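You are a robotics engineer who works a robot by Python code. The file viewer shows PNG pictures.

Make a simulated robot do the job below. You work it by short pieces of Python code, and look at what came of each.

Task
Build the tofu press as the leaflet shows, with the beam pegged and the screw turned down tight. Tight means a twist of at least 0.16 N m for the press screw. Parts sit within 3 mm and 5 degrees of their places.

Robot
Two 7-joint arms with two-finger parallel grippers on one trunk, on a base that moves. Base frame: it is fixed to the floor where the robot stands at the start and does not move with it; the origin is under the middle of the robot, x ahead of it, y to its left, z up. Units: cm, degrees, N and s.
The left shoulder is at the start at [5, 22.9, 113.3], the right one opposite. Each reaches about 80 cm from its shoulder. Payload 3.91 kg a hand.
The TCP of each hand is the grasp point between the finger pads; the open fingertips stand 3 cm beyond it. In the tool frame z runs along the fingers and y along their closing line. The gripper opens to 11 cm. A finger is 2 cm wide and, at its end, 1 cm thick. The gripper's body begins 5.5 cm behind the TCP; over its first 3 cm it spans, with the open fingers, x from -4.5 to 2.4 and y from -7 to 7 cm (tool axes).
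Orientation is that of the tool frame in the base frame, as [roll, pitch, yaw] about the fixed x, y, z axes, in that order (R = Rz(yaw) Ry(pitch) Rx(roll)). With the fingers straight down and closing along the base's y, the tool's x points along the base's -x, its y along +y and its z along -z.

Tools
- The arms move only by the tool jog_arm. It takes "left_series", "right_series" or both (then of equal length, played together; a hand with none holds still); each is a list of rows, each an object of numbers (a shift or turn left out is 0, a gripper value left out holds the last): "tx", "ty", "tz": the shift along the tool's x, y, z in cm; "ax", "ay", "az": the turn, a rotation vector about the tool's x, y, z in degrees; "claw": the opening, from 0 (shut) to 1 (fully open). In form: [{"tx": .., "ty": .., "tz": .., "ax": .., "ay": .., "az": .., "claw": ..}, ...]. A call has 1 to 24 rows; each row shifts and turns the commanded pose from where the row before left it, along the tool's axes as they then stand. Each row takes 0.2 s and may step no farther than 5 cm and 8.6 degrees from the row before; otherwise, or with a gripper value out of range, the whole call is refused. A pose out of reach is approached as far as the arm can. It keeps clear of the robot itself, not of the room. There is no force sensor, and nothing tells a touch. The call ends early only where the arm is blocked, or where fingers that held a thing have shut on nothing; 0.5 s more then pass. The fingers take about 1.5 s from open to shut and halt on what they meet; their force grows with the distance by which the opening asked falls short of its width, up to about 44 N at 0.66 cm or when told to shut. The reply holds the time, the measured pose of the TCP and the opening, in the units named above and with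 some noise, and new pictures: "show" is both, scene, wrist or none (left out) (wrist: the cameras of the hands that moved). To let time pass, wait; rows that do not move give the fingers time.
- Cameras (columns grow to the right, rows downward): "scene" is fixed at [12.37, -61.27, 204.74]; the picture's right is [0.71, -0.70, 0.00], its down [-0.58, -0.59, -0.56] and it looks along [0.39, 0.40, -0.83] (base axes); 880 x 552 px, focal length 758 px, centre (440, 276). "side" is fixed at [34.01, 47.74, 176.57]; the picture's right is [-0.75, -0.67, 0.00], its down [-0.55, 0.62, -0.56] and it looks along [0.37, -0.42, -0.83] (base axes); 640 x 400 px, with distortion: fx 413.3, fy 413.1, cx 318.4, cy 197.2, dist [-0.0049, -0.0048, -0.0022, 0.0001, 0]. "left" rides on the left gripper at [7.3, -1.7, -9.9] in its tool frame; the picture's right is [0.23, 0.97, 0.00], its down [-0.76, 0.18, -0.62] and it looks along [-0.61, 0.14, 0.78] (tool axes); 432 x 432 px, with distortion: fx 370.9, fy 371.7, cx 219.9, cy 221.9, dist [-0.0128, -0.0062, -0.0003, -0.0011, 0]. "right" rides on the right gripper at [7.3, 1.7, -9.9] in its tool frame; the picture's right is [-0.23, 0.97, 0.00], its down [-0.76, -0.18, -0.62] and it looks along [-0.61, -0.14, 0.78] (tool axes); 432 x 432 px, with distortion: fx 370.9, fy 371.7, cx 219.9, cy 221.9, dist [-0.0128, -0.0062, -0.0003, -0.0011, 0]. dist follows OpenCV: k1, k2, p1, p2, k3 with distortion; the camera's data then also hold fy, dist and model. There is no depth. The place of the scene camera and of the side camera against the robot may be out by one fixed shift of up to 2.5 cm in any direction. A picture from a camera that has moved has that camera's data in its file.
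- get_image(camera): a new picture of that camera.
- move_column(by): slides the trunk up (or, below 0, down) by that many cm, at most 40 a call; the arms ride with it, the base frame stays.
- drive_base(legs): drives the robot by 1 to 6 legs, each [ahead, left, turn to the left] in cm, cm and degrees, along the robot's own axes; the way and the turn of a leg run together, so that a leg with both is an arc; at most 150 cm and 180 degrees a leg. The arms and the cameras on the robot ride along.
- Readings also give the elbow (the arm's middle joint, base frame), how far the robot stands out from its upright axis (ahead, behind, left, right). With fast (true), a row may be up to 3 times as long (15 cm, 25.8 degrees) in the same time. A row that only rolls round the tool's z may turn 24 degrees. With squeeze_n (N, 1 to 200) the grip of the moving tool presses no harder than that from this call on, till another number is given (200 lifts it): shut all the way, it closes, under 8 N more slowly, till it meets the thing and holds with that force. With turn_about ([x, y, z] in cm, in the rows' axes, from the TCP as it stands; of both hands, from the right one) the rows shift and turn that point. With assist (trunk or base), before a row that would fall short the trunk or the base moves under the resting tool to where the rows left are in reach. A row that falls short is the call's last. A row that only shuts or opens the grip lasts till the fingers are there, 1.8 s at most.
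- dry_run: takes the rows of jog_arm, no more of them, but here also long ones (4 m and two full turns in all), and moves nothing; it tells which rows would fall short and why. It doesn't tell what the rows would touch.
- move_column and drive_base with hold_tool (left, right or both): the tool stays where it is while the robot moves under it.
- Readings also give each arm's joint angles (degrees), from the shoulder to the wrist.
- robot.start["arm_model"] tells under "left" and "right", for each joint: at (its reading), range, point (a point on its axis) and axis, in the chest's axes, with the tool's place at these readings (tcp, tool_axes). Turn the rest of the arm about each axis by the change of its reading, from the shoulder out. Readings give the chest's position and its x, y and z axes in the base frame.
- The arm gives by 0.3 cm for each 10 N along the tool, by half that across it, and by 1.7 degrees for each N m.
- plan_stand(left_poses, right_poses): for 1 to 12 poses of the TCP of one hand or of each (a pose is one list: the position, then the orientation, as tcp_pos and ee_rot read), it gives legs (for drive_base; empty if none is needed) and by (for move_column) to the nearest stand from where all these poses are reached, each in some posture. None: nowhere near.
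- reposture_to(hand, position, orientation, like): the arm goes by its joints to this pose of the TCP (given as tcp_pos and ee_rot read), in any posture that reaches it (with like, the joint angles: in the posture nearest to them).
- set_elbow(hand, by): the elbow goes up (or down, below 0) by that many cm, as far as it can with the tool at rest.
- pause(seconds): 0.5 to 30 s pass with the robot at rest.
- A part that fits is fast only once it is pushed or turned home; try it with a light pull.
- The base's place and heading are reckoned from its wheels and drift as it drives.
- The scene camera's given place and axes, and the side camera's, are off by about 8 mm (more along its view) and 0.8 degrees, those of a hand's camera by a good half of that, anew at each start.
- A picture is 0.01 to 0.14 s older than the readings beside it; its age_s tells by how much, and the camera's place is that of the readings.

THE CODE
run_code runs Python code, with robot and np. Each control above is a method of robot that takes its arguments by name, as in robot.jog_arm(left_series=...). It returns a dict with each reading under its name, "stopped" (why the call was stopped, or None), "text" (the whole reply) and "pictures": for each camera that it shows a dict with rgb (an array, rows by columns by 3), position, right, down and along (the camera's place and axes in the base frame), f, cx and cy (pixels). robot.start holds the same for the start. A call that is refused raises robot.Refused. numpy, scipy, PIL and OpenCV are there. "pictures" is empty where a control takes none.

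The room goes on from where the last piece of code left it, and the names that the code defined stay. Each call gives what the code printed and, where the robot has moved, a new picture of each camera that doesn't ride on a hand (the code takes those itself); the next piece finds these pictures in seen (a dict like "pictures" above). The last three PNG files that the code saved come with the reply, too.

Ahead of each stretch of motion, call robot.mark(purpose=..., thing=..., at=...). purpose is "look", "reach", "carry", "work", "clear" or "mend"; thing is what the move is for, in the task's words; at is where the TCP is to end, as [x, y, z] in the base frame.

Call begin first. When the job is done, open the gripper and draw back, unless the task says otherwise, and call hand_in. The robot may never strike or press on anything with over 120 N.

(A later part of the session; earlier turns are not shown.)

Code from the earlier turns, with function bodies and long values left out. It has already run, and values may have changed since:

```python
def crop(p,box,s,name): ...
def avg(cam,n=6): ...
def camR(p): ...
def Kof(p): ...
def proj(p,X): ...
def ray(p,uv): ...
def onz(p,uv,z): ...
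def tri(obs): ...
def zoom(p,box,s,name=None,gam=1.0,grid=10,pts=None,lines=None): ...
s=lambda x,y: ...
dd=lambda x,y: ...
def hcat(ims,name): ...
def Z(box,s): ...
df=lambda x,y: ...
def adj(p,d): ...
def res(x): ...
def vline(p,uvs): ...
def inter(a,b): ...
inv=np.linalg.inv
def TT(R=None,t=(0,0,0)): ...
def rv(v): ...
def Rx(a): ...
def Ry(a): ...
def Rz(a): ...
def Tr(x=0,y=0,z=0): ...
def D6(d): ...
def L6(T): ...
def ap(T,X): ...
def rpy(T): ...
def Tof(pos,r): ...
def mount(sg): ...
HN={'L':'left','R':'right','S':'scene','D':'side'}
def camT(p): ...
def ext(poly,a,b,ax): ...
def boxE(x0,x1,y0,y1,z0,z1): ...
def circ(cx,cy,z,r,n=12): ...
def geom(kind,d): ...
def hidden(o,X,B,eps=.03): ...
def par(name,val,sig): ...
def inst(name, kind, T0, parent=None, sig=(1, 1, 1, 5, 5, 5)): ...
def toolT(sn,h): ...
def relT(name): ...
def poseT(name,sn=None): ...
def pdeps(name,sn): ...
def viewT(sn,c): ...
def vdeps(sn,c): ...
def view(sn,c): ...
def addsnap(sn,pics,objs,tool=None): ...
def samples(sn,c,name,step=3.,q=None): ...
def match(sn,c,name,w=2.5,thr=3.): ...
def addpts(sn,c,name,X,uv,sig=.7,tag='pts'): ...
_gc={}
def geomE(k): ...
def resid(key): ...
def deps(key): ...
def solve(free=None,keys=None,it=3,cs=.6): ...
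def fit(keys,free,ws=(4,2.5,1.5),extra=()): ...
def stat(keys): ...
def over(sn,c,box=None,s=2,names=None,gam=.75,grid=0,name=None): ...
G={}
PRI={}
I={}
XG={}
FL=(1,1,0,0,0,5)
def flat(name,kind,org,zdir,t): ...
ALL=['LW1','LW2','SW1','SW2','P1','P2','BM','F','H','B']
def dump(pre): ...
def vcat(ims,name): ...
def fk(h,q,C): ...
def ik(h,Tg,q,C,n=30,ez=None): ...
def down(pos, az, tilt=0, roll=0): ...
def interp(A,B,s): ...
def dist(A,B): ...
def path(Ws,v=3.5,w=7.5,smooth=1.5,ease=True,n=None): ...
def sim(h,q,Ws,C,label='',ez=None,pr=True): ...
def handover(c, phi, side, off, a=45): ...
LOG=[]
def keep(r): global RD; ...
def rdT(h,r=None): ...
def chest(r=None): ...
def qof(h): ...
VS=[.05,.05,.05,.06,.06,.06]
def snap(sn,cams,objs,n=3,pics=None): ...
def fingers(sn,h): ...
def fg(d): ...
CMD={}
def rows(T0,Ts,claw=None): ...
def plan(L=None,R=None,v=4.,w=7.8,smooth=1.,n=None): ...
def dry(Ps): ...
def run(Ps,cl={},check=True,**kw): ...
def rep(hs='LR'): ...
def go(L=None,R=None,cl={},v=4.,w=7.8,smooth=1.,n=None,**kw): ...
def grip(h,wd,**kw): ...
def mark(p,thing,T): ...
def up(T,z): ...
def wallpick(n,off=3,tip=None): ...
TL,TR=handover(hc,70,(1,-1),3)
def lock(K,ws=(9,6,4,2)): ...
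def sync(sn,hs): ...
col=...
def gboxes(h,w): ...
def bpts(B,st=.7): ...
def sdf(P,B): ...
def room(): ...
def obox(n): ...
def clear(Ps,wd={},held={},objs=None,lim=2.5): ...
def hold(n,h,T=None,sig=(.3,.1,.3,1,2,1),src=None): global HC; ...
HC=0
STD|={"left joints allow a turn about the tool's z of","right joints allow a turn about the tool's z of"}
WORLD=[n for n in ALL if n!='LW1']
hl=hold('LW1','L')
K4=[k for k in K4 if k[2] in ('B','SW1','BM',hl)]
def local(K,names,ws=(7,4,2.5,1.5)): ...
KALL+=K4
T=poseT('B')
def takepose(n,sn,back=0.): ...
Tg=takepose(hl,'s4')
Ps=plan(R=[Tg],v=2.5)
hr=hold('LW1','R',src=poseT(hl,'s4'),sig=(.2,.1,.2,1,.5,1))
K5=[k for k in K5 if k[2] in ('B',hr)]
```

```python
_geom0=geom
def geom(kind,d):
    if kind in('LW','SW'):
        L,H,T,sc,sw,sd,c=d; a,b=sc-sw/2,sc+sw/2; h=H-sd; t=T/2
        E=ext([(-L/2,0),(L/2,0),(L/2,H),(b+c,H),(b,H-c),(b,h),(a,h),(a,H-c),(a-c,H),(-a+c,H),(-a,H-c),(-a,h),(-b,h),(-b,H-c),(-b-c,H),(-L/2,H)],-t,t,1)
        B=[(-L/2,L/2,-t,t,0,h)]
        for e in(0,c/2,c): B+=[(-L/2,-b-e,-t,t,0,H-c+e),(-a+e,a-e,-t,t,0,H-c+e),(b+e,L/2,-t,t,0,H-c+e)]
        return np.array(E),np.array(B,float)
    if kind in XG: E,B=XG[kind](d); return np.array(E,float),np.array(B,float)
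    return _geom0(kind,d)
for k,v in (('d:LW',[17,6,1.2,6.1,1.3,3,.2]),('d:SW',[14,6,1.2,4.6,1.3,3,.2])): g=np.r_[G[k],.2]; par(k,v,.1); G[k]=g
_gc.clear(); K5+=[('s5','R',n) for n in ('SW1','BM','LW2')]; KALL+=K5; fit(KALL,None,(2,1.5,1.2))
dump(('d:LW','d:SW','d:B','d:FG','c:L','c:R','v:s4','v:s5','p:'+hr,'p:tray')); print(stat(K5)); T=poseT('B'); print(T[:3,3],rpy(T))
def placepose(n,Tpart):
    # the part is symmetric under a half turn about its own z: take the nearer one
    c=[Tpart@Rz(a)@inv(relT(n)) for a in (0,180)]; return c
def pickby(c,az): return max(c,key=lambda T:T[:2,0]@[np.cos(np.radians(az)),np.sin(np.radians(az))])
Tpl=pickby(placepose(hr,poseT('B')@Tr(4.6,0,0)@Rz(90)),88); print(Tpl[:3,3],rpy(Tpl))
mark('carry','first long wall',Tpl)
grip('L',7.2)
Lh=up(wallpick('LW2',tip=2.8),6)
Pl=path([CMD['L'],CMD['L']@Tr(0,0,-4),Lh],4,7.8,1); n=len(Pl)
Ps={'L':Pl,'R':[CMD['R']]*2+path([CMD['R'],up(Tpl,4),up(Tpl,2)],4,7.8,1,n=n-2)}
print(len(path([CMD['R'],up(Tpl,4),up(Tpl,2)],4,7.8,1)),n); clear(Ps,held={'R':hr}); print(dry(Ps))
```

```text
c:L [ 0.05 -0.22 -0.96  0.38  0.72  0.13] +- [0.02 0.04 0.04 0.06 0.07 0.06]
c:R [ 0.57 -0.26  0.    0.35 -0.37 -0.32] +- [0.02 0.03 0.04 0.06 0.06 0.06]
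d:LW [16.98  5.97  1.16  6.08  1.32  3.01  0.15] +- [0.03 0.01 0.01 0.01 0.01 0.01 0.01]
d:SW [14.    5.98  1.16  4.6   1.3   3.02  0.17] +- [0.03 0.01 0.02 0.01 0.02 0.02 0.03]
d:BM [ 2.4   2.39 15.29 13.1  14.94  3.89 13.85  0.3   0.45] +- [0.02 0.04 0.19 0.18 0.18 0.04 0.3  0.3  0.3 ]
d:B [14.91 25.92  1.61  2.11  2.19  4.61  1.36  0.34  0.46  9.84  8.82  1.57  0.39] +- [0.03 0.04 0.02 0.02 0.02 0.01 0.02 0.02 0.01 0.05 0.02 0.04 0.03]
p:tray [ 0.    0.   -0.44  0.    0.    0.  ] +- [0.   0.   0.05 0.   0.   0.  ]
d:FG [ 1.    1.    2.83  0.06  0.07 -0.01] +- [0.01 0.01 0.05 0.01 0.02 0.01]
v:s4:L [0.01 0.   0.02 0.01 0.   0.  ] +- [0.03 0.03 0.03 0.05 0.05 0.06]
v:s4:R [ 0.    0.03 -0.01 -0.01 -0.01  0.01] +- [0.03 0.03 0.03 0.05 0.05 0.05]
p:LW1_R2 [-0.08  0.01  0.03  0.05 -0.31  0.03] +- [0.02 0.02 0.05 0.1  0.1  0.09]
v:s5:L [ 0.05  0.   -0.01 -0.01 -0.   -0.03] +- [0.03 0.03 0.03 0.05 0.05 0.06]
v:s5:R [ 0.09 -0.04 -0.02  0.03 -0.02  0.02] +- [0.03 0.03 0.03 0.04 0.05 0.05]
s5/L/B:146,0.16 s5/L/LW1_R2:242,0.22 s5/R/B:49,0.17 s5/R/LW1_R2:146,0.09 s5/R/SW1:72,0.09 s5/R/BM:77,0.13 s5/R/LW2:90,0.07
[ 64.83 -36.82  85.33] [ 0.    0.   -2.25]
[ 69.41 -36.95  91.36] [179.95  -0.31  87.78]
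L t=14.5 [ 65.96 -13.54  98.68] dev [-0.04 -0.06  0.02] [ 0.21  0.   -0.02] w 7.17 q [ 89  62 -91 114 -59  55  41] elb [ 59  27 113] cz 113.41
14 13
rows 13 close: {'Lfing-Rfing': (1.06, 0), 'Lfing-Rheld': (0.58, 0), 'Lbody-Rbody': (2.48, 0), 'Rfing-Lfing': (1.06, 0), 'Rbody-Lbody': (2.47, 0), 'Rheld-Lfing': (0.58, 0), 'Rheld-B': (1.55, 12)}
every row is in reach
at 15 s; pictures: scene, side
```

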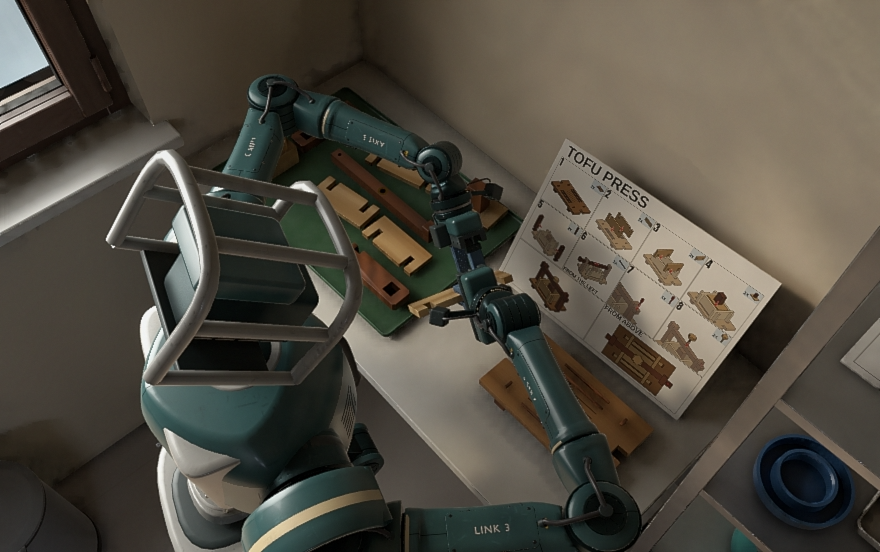

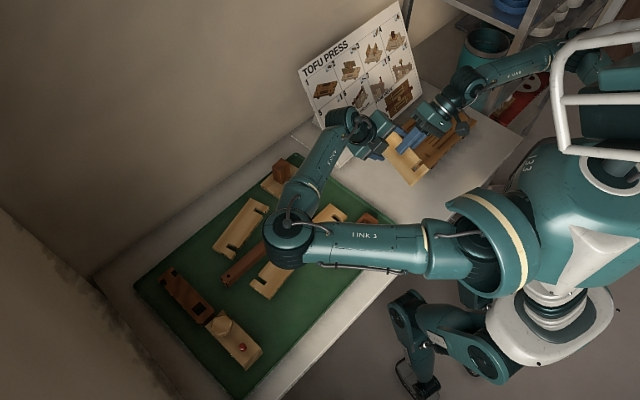

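```python
def part(Lw,Rw,lag=2):
    n=max(len(path([CMD['L']]+Lw,4,7.8,1)),len(path([CMD['R']]+Rw,4,7.8,1))+lag)
    return {'L':path([CMD['L']]+Lw,4,7.8,1,n=n),'R':[CMD['R']]*lag+path([CMD['R']]+Rw,4,7.8,1,n=n-lag)}
Ps=part([CMD['L']@Tr(0,0,-4),Lh],[up(Tpl,4),up(Tpl,1.5)]); clear(Ps,held={'R':hr}); run(Ps)
hr0=hr; hr=hold('LW1','R',T=np.eye(4),src=relT(hr0),sig=(.05,.05,.05,.4,.12,.4))
K6=snap('s6','LRSD',WORLD+[hr]); K6=[k for k in K6 if k[1] in 'LR']
lock(K6,(6,4,2)); local(K6,[hr],(3,2,1.5)); dump(('v:s6','p:'+hr)); print(stat(K6))
hcat([over('s6',h) for h in 'LR'],'a.png')
```

```text
rows 16 close: {'Lfing-Rfing': (1.06, 0), 'Lfing-Rheld': (0.58, 0), 'Lbody-Rbody': (2.25, 0), 'Rfing-Lfing': (1.06, 0), 'Rbody-Lbody': (2.24, 0), 'Rheld-Lfing': (0.58, 0), 'Rheld-B': (1.05, 15)}
L t=18.3 [84.14 19.5  91.38] dev [ 0.05  0.29 -0.18] [-0.01  0.51 -0.13] w 7.17 q [ 90  70 -96  75 -88  85 -52] elb [ 56  30 113] cz 113.29
R t=18.3 [ 69.32 -36.99  92.76] dev [-0.09 -0.04 -0.1 ] [ 0.29 -0.06  0.12] w 1.13 q [ 100   18 -109   77  -76   77  -52] elb [ 44 -53 118] cz 113.29
{'v:s6:L': array([ 0.19,  0.1 , -0.05,  0.  , -0.13,  0.08]), 'v:s6:R': array([-0.05, -0.16,  0.03,  0.14, -0.06,  0.01])}
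p:LW1_R3 [ 0.02  0.02 -0.06 -0.01  0.03  0.01] +- [0.01 0.01 0.04 0.08 0.1  0.08]
v:s6:L [ 0.17  0.1  -0.05 -0.03 -0.02  0.04] +- [0.01 0.01 0.01 0.05 0.05 0.03]
v:s6:R [-0.05 -0.18  0.03  0.06 -0.05  0.01] +- [0.02 0.01 0.01 0.05 0.05 0.04]
s6/L/LW2:262,0.16 s6/L/SW2:76,0.21 s6/L/BM:147,0.23 s6/R/B:465,0.25 s6/R/LW1_R3:151,0.14
at 18 s; pictures: scene, side, a.png
```

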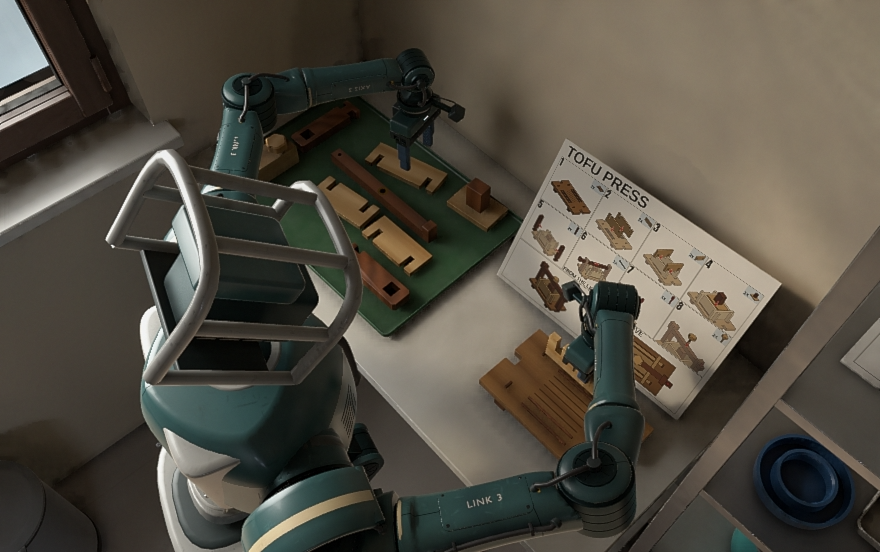

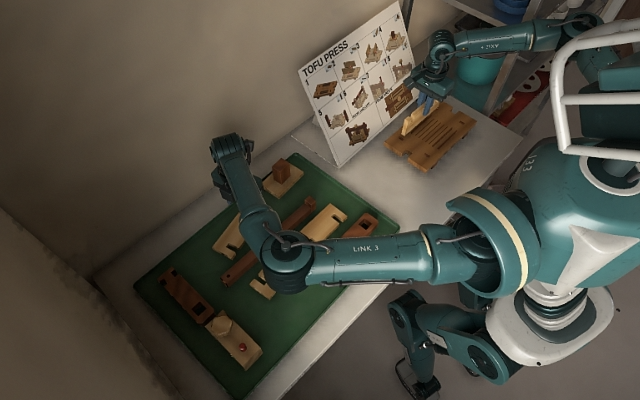

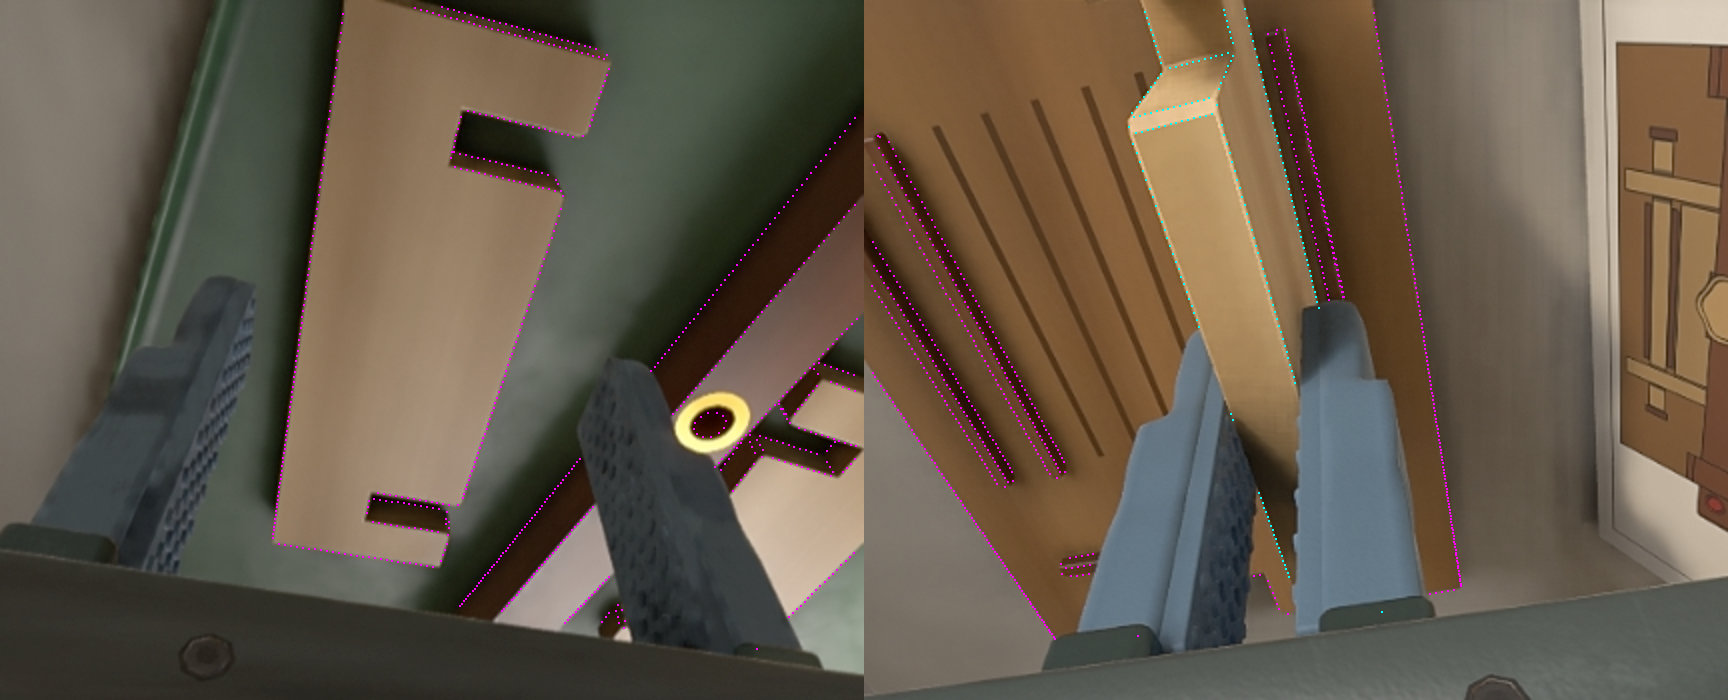

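```python
def gB(d):
    E,B=_geom0('B',d[:13]); gs,gw,gl=d[13:16]; E=list(E)
    for i in range(-2,3):
        p=[(i*gs-gw/2,-gl/2,0),(i*gs+gw/2,-gl/2,0),(i*gs+gw/2,gl/2,0),(i*gs-gw/2,gl/2,0)]; E+=[(p[j],p[(j+1)%4]) for j in range(4)]
    return E,B
print(ap(inv(poseT('B')),onz(view('s6','R'),[((x-864)/2-.5,y/2-.5) for x,y in ((937,127),(985,114),(1035,100),(1086,87),(1139,73),(1101,456))],poseT('B')[2,3])))
XG['B']=gB; g=np.r_[G['d:B'],1.2,.2,9.6]; par('d:B',[15,26,1.6,2.1,2.2,4.6,1.35,.37,.45,9.9,8.8,1.6,.4,1.2,.2,9.6],.15); G['d:B']=g; _gc.clear()
G['d:BM'][7:]=[.42,.55]
KALL+=K6; solve(); fit(KALL,None,(2.5,1.5,1.2))
dump(('d:LW','d:B','d:FG','c:L','c:R','v:','p:'+hr,'p:tray')); print(stat(K6)); T=poseT('B'); print(T[:3,3],rpy(T))
def inB(n,sn,b='B'):
    T=inv(poseT(b,sn))@poseT(n,sn); print(n,'in board frame',T[:3,3],rpy(T)); return T
inB(hr,'s6')
hcat([over('s6','R',s=3),over('s6','S',(520,320,620,420),7)],'a.png')
```

```text
[[-2.36  4.78  0.  ]
 [-1.18  4.79  0.  ]
 [ 0.02  4.8   0.  ]
 [ 1.2   4.79  0.  ]
 [ 2.41  4.79  0.  ]
 [-2.41 -4.76  0.  ]]
c:L [ 0.03 -0.22 -0.99  0.39  0.8   0.08] +- [0.02 0.03 0.04 0.05 0.06 0.05]
c:R [ 0.56 -0.28  0.02  0.3  -0.33 -0.38] +- [0.02 0.03 0.03 0.05 0.05 0.05]
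d:LW [17.02  5.98  1.17  6.1   1.33  3.01  0.15] +- [0.02 0.01 0.   0.01 0.01 0.01 0.01]
d:BM [ 2.42  2.41 15.36 13.05 14.89  3.91 13.85  0.3   0.62] +- [0.01 0.02 0.13 0.06 0.04 0.03 0.3  0.3  0.02]
d:B [14.95 25.94  1.62  2.11  2.18  4.6   1.39  0.31  0.48  9.88  8.82  1.55  0.41  1.2   0.2   9.63] +- [0.02 0.04 0.02 0.02 0.02 0.01 0.01 0.01 0.01 0.04 0.02 0.04 0.03 0.   0.   0.04]
p:tray [ 0.   0.  -0.5  0.   0.   0. ] +- [0.   0.   0.04 0.   0.   0.  ]
v:s0:L [ 0.02  0.17  0.07 -0.02  0.04  0.17] +- [0.08 0.1  0.06 0.07 0.07 0.11]
v:s0:R [ 0.14  0.06  0.02 -0.01  0.02  0.17] +- [0.05 0.07 0.05 0.07 0.07 0.08]
v:s1:L [-0.05  0.01  0.02  0.   -0.01  0.  ] +- [0.04 0.04 0.03 0.05 0.05 0.05]
v:s1:R [ 0.01  0.   -0.    0.   -0.02 -0.02] +- [0.03 0.03 0.04 0.05 0.05 0.05]
d:FG [ 1.    1.    2.84  0.06  0.07 -0.  ] +- [0.01 0.01 0.05 0.01 0.01 0.01]
v:s2:L [-0.06 -0.01  0.    0.01 -0.04  0.01] +- [0.03 0.03 0.03 0.06 0.06 0.05]
v:s2:R [-0.02  0.05 -0.02 -0.04  0.03 -0.02] +- [0.03 0.03 0.03 0.04 0.05 0.05]
v:s3:L [0. 0. 0. 0. 0. 0.] +- None
v:s3:R [0. 0. 0. 0. 0. 0.] +- None
v:s4:L [ 0.03 -0.03  0.02  0.01  0.03 -0.  ] +- [0.03 0.03 0.03 0.05 0.05 0.06]
v:s4:R [-0.    0.04 -0.02 -0.02  0.01  0.01] +- [0.03 0.03 0.03 0.05 0.05 0.05]
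v:s5:L [ 0.06 -0.03 -0.01 -0.01  0.03 -0.03] +- [0.03 0.03 0.03 0.05 0.05 0.06]
v:s5:R [ 0.09 -0.03 -0.02  0.02  0.    0.02] +- [0.03 0.03 0.03 0.04 0.05 0.05]
p:LW1_R3 [-0.    0.01 -0.03  0.04  0.01 -0.07] +- [0.02 0.02 0.04 0.09 0.11 0.09]
v:s6:L [ 0.08  0.02 -0.02  0.   -0.02 -0.01] +- [0.03 0.04 0.03 0.05 0.05 0.05]
v:s6:R [-0.03 -0.07 -0.    0.07 -0.03 -0.01] +- [0.03 0.03 0.03 0.05 0.05 0.05]
s6/L/LW2:262,0.16 s6/L/SW2:76,0.13 s6/L/BM:161,0.15 s6/R/B:792,0.13 s6/R/LW1_R3:150,0.10
[ 64.89 -36.83  85.31] [ 0.    0.   -2.17]
LW1_R3 in board frame [ 4.53 -0.02  1.43] [ -0.1    0.29 -89.91]
at 18 s; pictures: a.png
```

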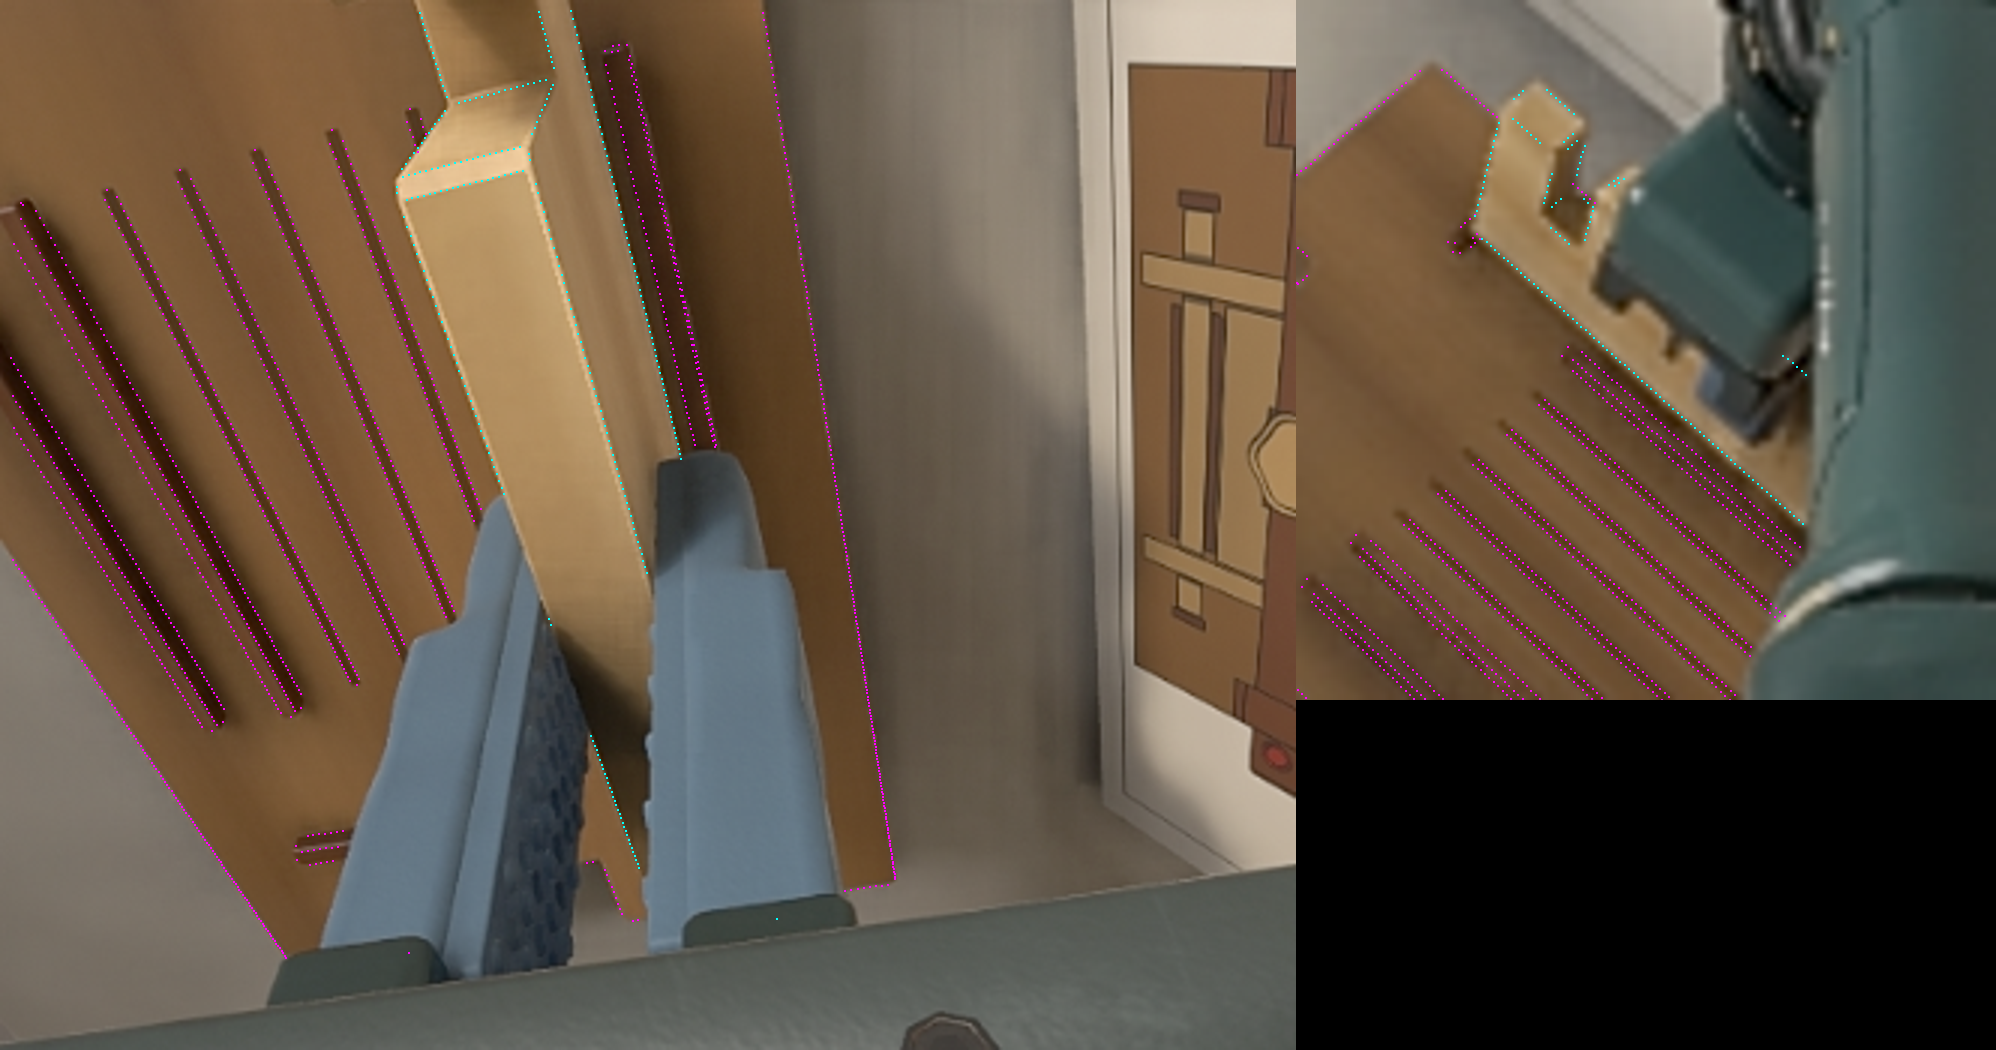

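```python
SC=6
def look(cams,objs,free=(),fitobjs=None,ws=(5,3,2,1.3),n=2,loose=2.):
    global SC,sn,KL; SC+=1; sn='s%d'%SC
    KL=[k for k in snap(sn,cams,objs,n) if fitobjs is None or k[2] in fitobjs]
    for h in 'LR': PRI['v:%s:%s'%(sn,h)][1][:3]*=loose
    local(KL,free,ws)
    for h in 'LR': PRI['v:%s:%s'%(sn,h)][1][:]=VS
    print(sn,{h:G['v:%s:%s'%(sn,h)].round(2).tolist() for h in cams if h in 'LR'},{f:G['p:'+f].round(2).tolist() for f in free}); print(stat(KL)); return sn
def rehold(n,sig=(.05,.03,.05,.3,.3,.3)): return hold(n,I[n]['parent'],T=np.eye(4),src=relT(n),sig=sig)
def nearest(c,T): return min(c,key=lambda X:dist(X,T)[1])
def aim(n,Trel,b='B'): return nearest(placepose(n,poseT(b)@Trel),CMD[I[n]['parent']])
sync('s6','R'); LWF=Tr(4.6,0,0)@Rz(90)
go(R=[up(aim(hr,LWF),.62)],n=2)
look('R',['B',hr]); inB(hr,sn)
```

```text
R t=19.1 [ 69.53 -36.92  92.02] dev [0.07 0.04 0.1 ] [-0.11 -0.2   0.11] w 1.13 q [  99   18 -109   77  -78   76  -52] elb [ 44 -53 118] cz 113.29
s7 {'R': [-0.06, -0.02, 0.04, -0.01, 0.01, -0.01]} {}
s7/R/B:779,0.13 s7/R/LW1_R3:148,0.10
LW1_R3 in board frame [4.65 0.   0.7 ] [  0.3   -0.07 -89.86]
at 19 s; pictures: scene, side
```

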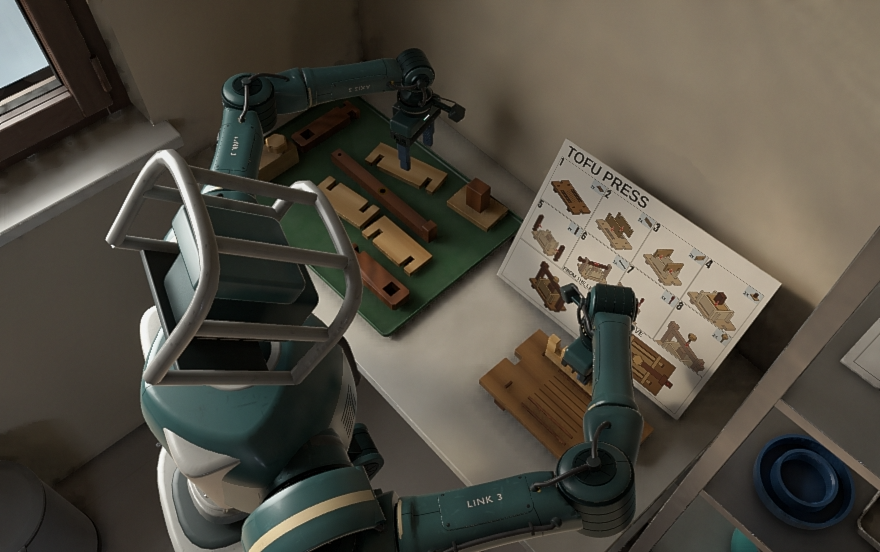

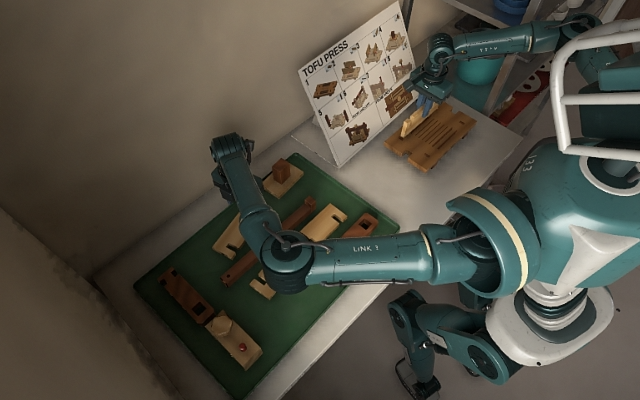

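```python
def nudge(h,d,b='B'): return Tr(*(poseT(b)[:3,:3]@np.array(d,float)))@CMD[h]
go(R=[nudge('R',[-.04,0,-.76])],n=3)
look('R',['B',hr]); inB(hr,sn); over(sn,'R',s=3,name='a.png')
```

```text
R t=20.0 [ 69.41 -36.99  91.34] dev [-0.01 -0.04  0.18] [-0.11 -0.2   0.11] w 1.13 q [  99   18 -109   77  -78   75  -52] elb [ 45 -53 117] cz 113.3
s8 {'R': [0.01, -0.03, 0.03, -0.02, 0.02, -0.02]} {}
s8/R/B:795,0.14 s8/R/LW1_R3:148,0.18
LW1_R3 in board frame [4.66 0.04 0.04] [  0.27  -0.04 -89.87]
at 20 s; pictures: scene, side, a.png
```

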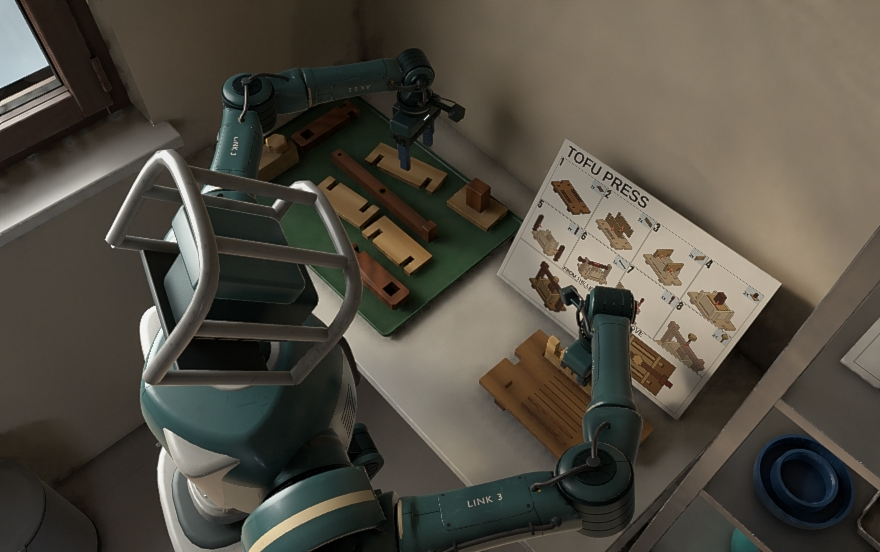

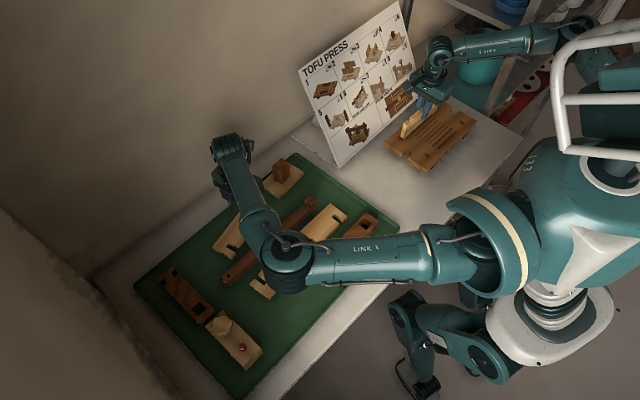

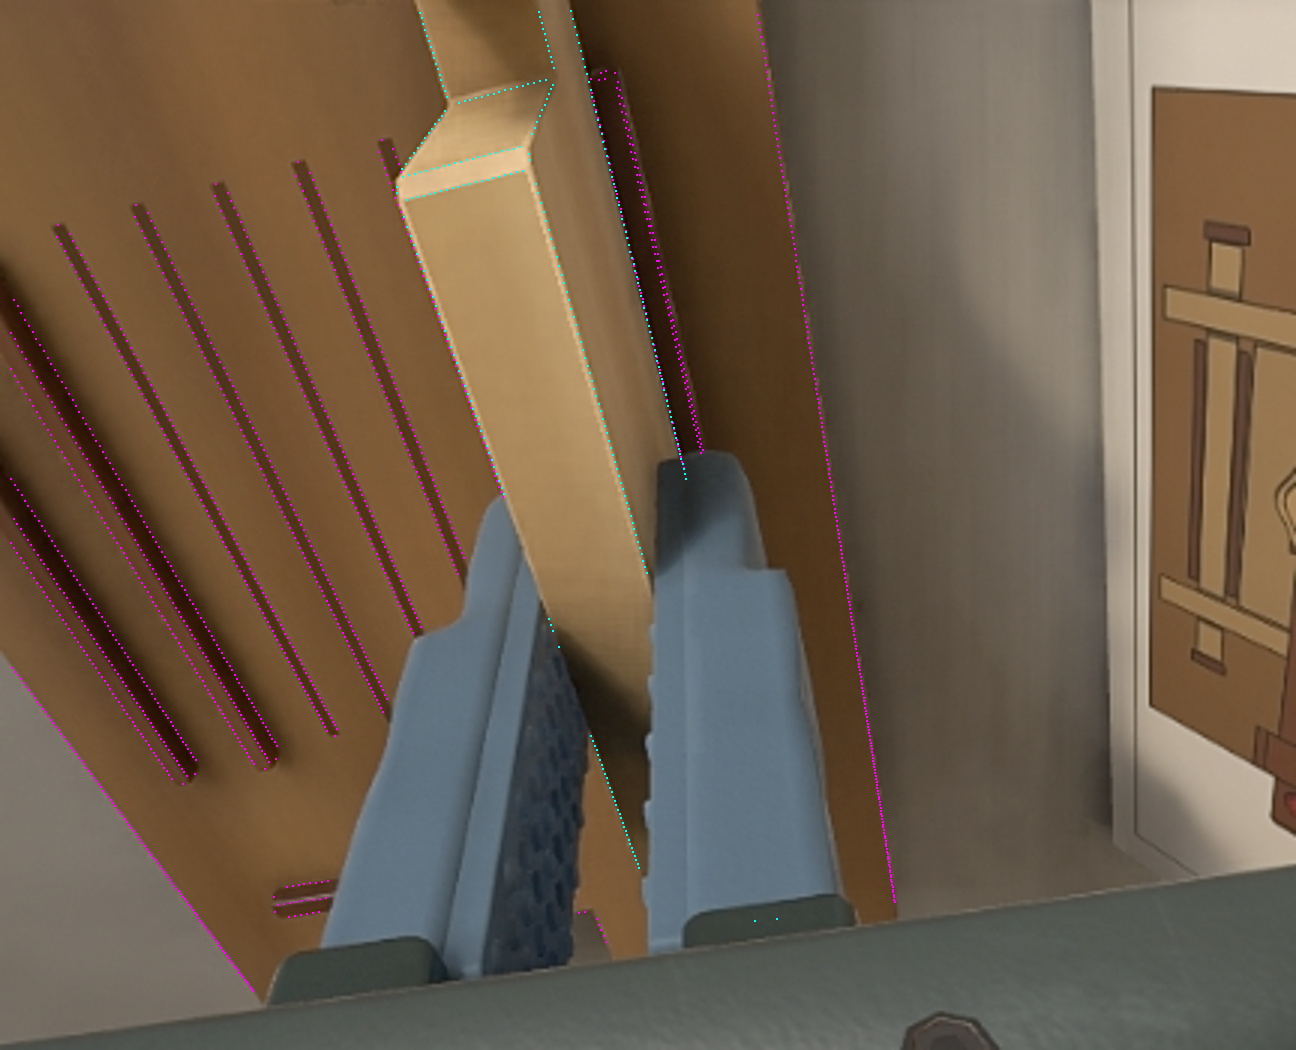

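```python
KALL+=KL
Twait=TR@Tr(0,0,-6)
mark('clear','first long wall',Twait); grip('R',3.2)
inst('W1','LW',inB(hr,sn),'B',(.1,.1,.1,.5,.5,.5)); WORLD.append('W1')
look('R',['B','W1'],['W1']); inB('W1',sn)
sync('s6','L'); sync(sn,'R'); Tp=wallpick('LW2',tip=2.8)
Pr=path([CMD['R'],up(CMD['R'],6),Twait],4,7.8,1); n=len(Pr)
Ps={'R':Pr,'L':[CMD['L']]*(n-7)+path([CMD['L'],up(Tp,3),Tp],2.5,7.8,1,n=7)}; clear(Ps)
mark('reach','second long wall',Tp); run(Ps,{'R':3.4}); grip('L',0)
```

```text
R t=20.8 [ 69.51 -36.97  91.21] dev [ 0.09 -0.02  0.05] [-0.11 -0.2   0.11] w 3.21 q [  99   18 -110   77  -78   75  -52] elb [ 45 -53 117] cz 113.29
LW1_R3 in board frame [4.66 0.04 0.04] [  0.27  -0.04 -89.87]
s9 {'R': [0.01, -0.09, 0.0, -0.03, 0.02, -0.07]} {'W1': [-0.01, 0.0, 0.02, -0.0, 0.4, -0.02]}
s9/R/B:725,0.16 s9/R/W1:266,0.14
W1 in board frame [4.65 0.04 0.06] [ -0.13  -0.04 -89.89]
rows 15 close: {'Rfing-W1': (0.96, 0), 'Lfing-tray': (0.15, 14), 'Lfing-LW2': (0.58, 12), 'Lfing-table': (0.45, 14)}
R t=24.4 [ 60.51 -20.38 103.73] dev [ 0.08 -0.06  0.13] [ 0.07  0.19 -0.1 ] w 3.51 q [  94   32  -88  113  -77   48 -101] elb [ 40 -59 116] cz 113.24
L t=24.4 [84.07 19.22 85.45] dev [-0.08 -0.11 -0.05] [ 0.02 -0.1   0.19] w 7.17 q [ 83  69 -97  74 -89  76 -52] elb [ 57  30 111] cz 113.24
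L t=25.4 [84.07 19.21 85.46] dev [-0.08 -0.12 -0.04] [ 0.02 -0.1   0.19] w 5.87 q [ 83  69 -97  74 -89  76 -52] elb [ 57  30 111] cz 113.24
at 25 s; pictures: scene, side
```

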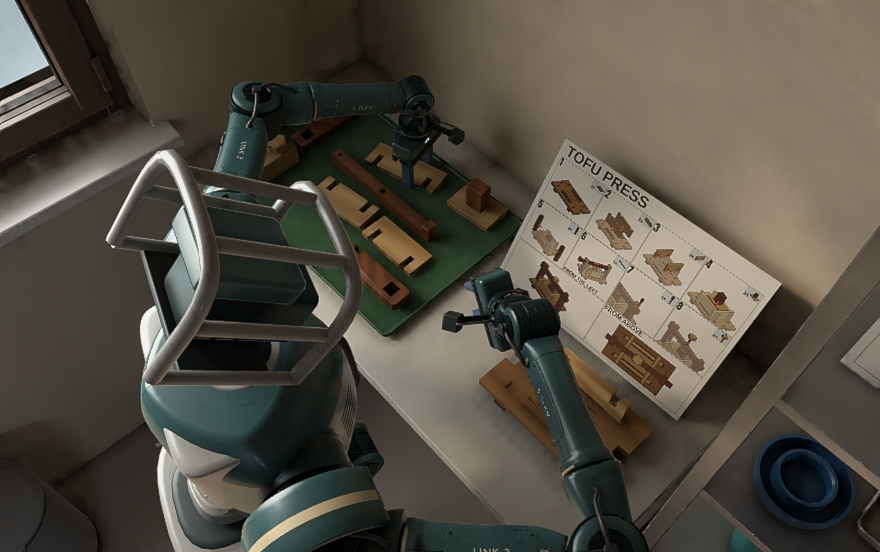

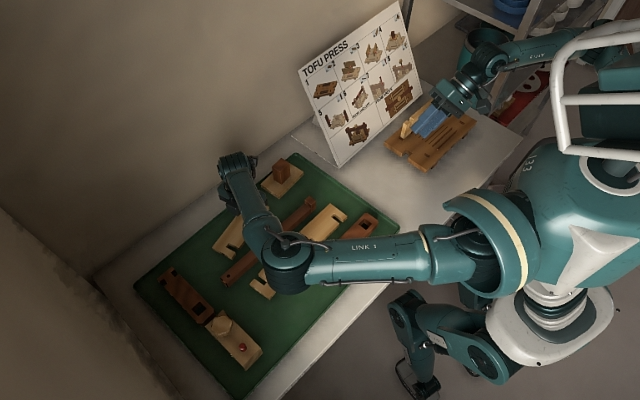

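```python
KALL+=KL
WORLD.remove('LW2'); hl=hold('LW2','L',T=rdT('L'))
Ps=plan(L=[up(CMD['L'],9),TL]); clear(Ps,held={'L':hl},lim=3.5)
mark('carry','second long wall',TL); run(Ps)
look('LR',WORLD+[hl],[hl],('B','W1','SW1','BM',hl),ws=(7,4,2.5,1.5))
hcat([over(sn,h) for h in 'LR'],'a.png')
```

```text
rows 14 close: {'Lfing-table': (1.43, 0), 'Lfing-tray': (1.13, 0), 'Lheld-table': (1.34, 0), 'Lheld-tray': (1.04, 0), 'Lheld-BM': (2.54, 0), 'Lheld-F': (3.3, 5), 'Lfing-Rfing': (2.34, 13)}
t: 26.7
left_tcp_pos: [82.01, 15.45, 94.88]
left_ee_rot: [175.6, -2.2, -70.5]
left_width: 1.94
left_joint angles: [91.3, 70.1, -91.1, 80.7, -84.8, 91.4, -39.8]
left_elbow: [56.48, 30.39, 113.53]
right_tcp_pos: [60.52, -20.37, 103.74]
right_ee_rot: [135.2, -0.2, 159.7]
right_width: 3.51
right_joint angles: [94.6, 31.7, -88.0, 113.2, -76.8, 48.2, -100.9]
right_elbow: [39.88, -58.75, 115.55]
left joints allow a turn about the tool's z of: [130.0, -210.0]
trunk travel left (down, up): [-35.4, 14.9]
robot x, y, heading: [22.24, -12.28, -20.2]
stands out: [55.6, 29.5, 56.9, 43.2]
chest position: [22.28, -11.97, 113.24]
chest axes: [[0.9392, -0.3433, 0.0], [0.3433, 0.9392, 0.0001], [0.0, -0.0001, 1.0]]
stopped in row 5 (left hand): the held thing left the tool; the commanded pose is now the measured one
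Traceback (most recent call last):
  File "code30", line 5, in <module>
    mark('carry','second long wall',TL); run(Ps)
                                         ~~~^^^^
RuntimeError: stopped: stopped in row 5 (left hand): the held thing left the tool; the commanded pose is now the measured one
at 27 s; pictures: scene, side
```

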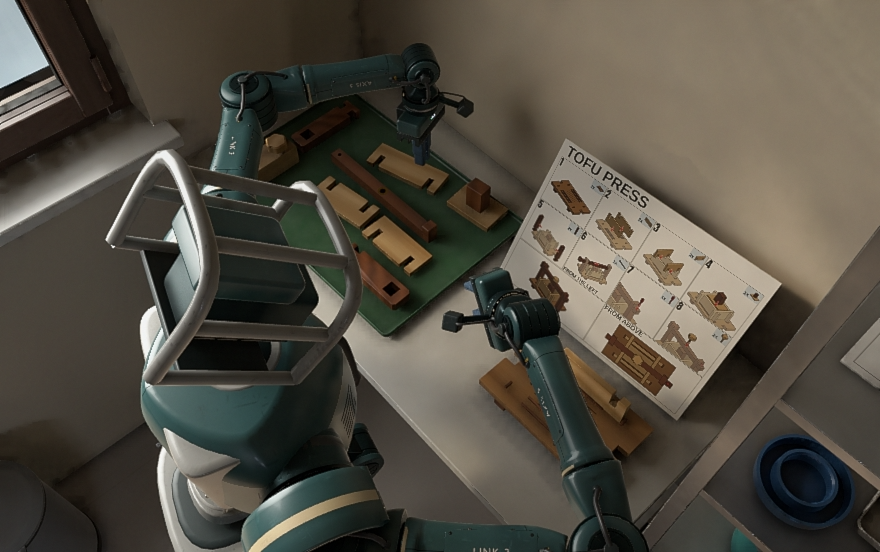

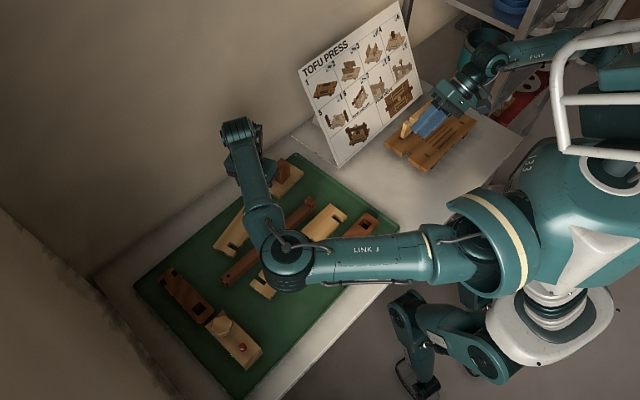

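```python
CMD['L']=rdT('L')
inst('LW2b','LW',relT('LW2'),'tray',FL); WORLD.append('LW2b')
look('LSD',WORLD,['LW2b'],('LW2b','BM','SW2','F','P2'),ws=(10,7,4,2.5,1.5),n=3)
hcat([over(sn,'L',s=2.5),over(sn,'S',(350,120,460,210),7)],'a.png')
for l in LOG[-4:]: print(l['t'],l['left_tcp_pos'],l['left_width'])
```

```text
s10 {'L': [-0.05, 0.0, 0.1, 0.01, -0.03, -0.04]} {'LW2b': [0.09, -0.35, 0.0, 0.0, 0.0, 0.0]}
s10/L/SW2:97,0.14 s10/L/BM:153,0.13 s10/L/LW2b:236,0.17 s10/S/SW2:122,0.14 s10/S/P2:123,0.15 s10/S/BM:210,0.07 s10/S/F:148,0.18 s10/S/LW2b:129,0.13 s10/D/SW2:11,0.09 s10/D/P2:69,0.11 s10/D/BM:109,0.10 s10/D/F:64,0.12 s10/D/LW2b:37,0.07
20.8 [84.14, 19.48, 91.4] 7.17
24.4 [84.07, 19.22, 85.45] 7.17
25.4 [84.07, 19.21, 85.46] 5.87
26.7 [82.01, 15.45, 94.88] 1.94
at 27 s; pictures: a.png
```

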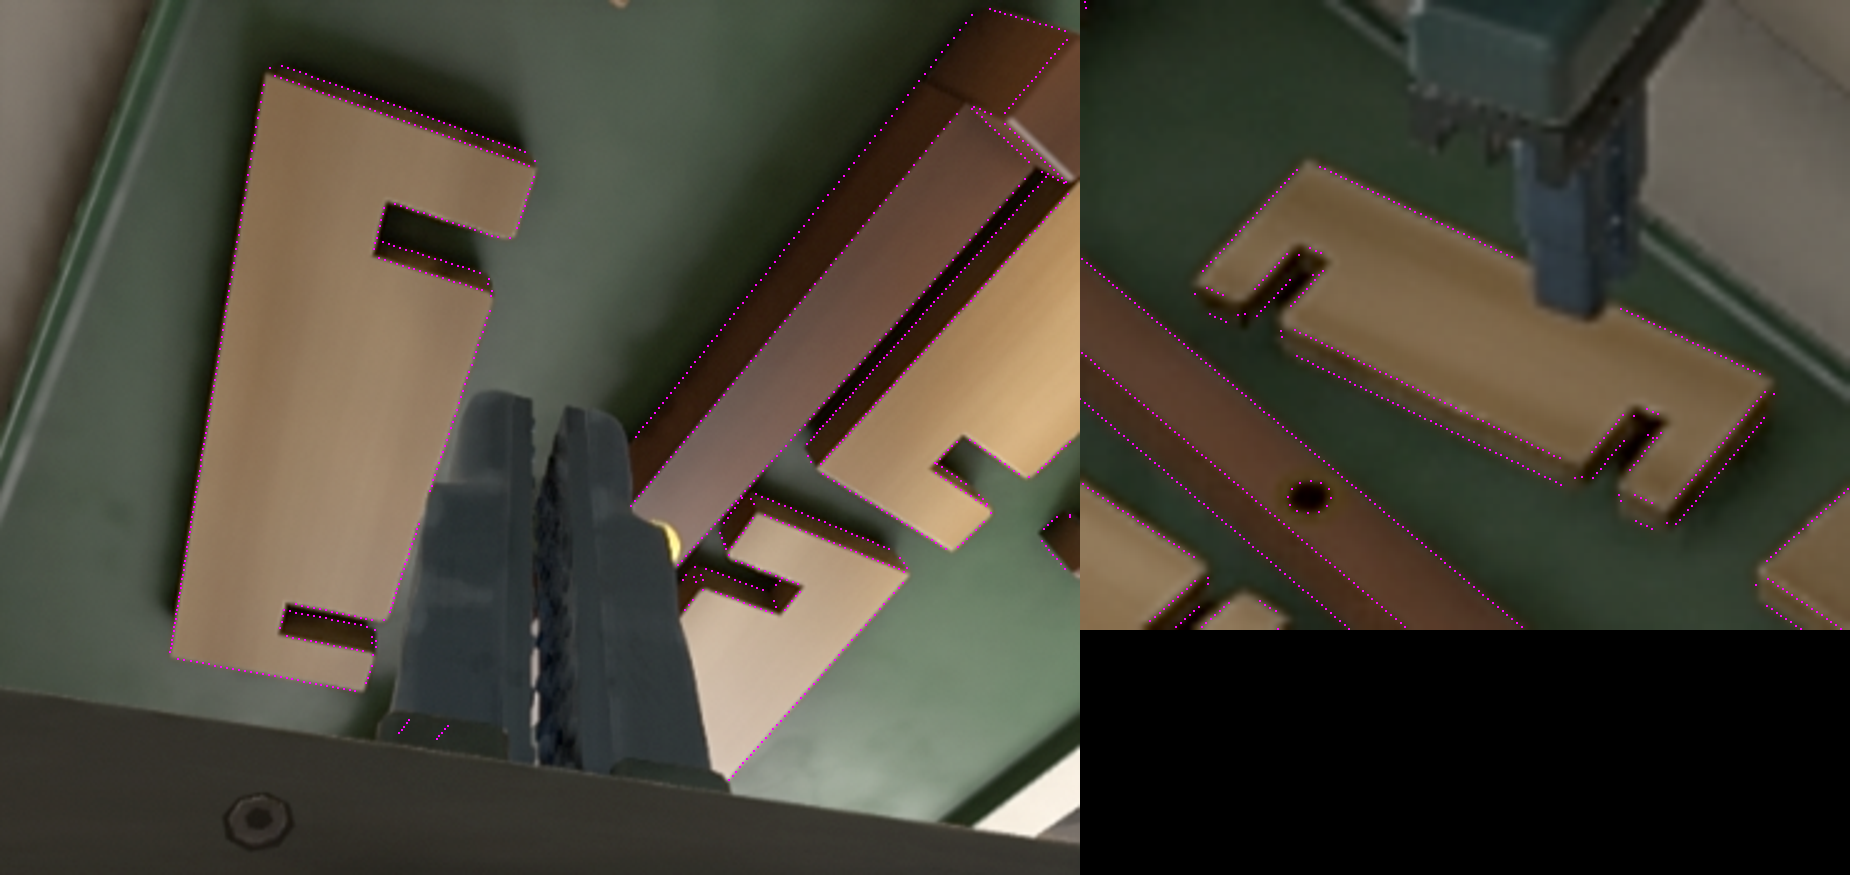

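```python
KALL+=KL; sync(sn,'L'); Tp=wallpick('LW2b',off=.5,tip=2.85)
mark('mend','second long wall',Tp)
Ps=plan(L=[up(Tp,5),Tp],v=2.); clear(Ps,wd={'L':7.2}); run(Ps,{'L':7.2})
grip('L',0)
WORLD.remove('LW2b'); hl=hold('LW2b','L',T=rdT('L'))
look('L',WORLD+[hl],[hl],('BM',hl),ws=(7,4,2.5,1.5))
go(L=[up(CMD['L'],2)],v=1.5); hl=rehold(hl,(.3,.1,.3,1,3,1))
look('L',WORLD+[hl],[hl],('BM',hl),ws=(7,4,2.5,1.5)); over(sn,'L',s=2.5,name='a.png')
```

```text
rows 9 close: {'Lfing-table': (0.5, 8), 'Lfing-tray': (0.2, 8), 'Lfing-LW2b': (0.6, 8), 'Lfing-BM': (2.36, 8)}
L t=29.1 [83.75 21.46 85.63] dev [0.08 0.04 0.08] [-0.05  0.19  0.19] w 7.24 q [ 81  71 -94  73 -89  77 -55] elb [ 56  30 111] cz 113.24
L t=30.1 [83.72 21.42 85.63] dev [0.05 0.   0.08] [-0.05  0.19  0.19] w 5.89 q [ 81  71 -94  73 -89  77 -55] elb [ 56  31 111] cz 113.24
s11 {'L': [-0.02, 0.04, 0.04, 0.01, 0.01, 0.0]} {'LW2b_L5': [-0.01, -0.04, -0.01, -0.15, 0.31, -0.13]}
s11/L/BM:66,0.13 s11/L/LW2b_L5:200,0.21
L t=31.3 [83.61 21.34 87.62] dev [-0.06 -0.08  0.07] [-0.05  0.19  0.19] w 5.89 q [ 82  72 -93  74 -90  80 -54] elb [ 56  31 112] cz 113.24
s12 {'L': [-0.07, -0.03, 0.06, 0.01, -0.01, -0.01]} {'LW2b_L6': [-0.0, 0.01, 0.01, -0.06, 0.13, -0.09]}
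s12/L/BM:79,0.16 s12/L/LW2b_L6:201,0.18
at 31 s; pictures: scene, side, a.png
```

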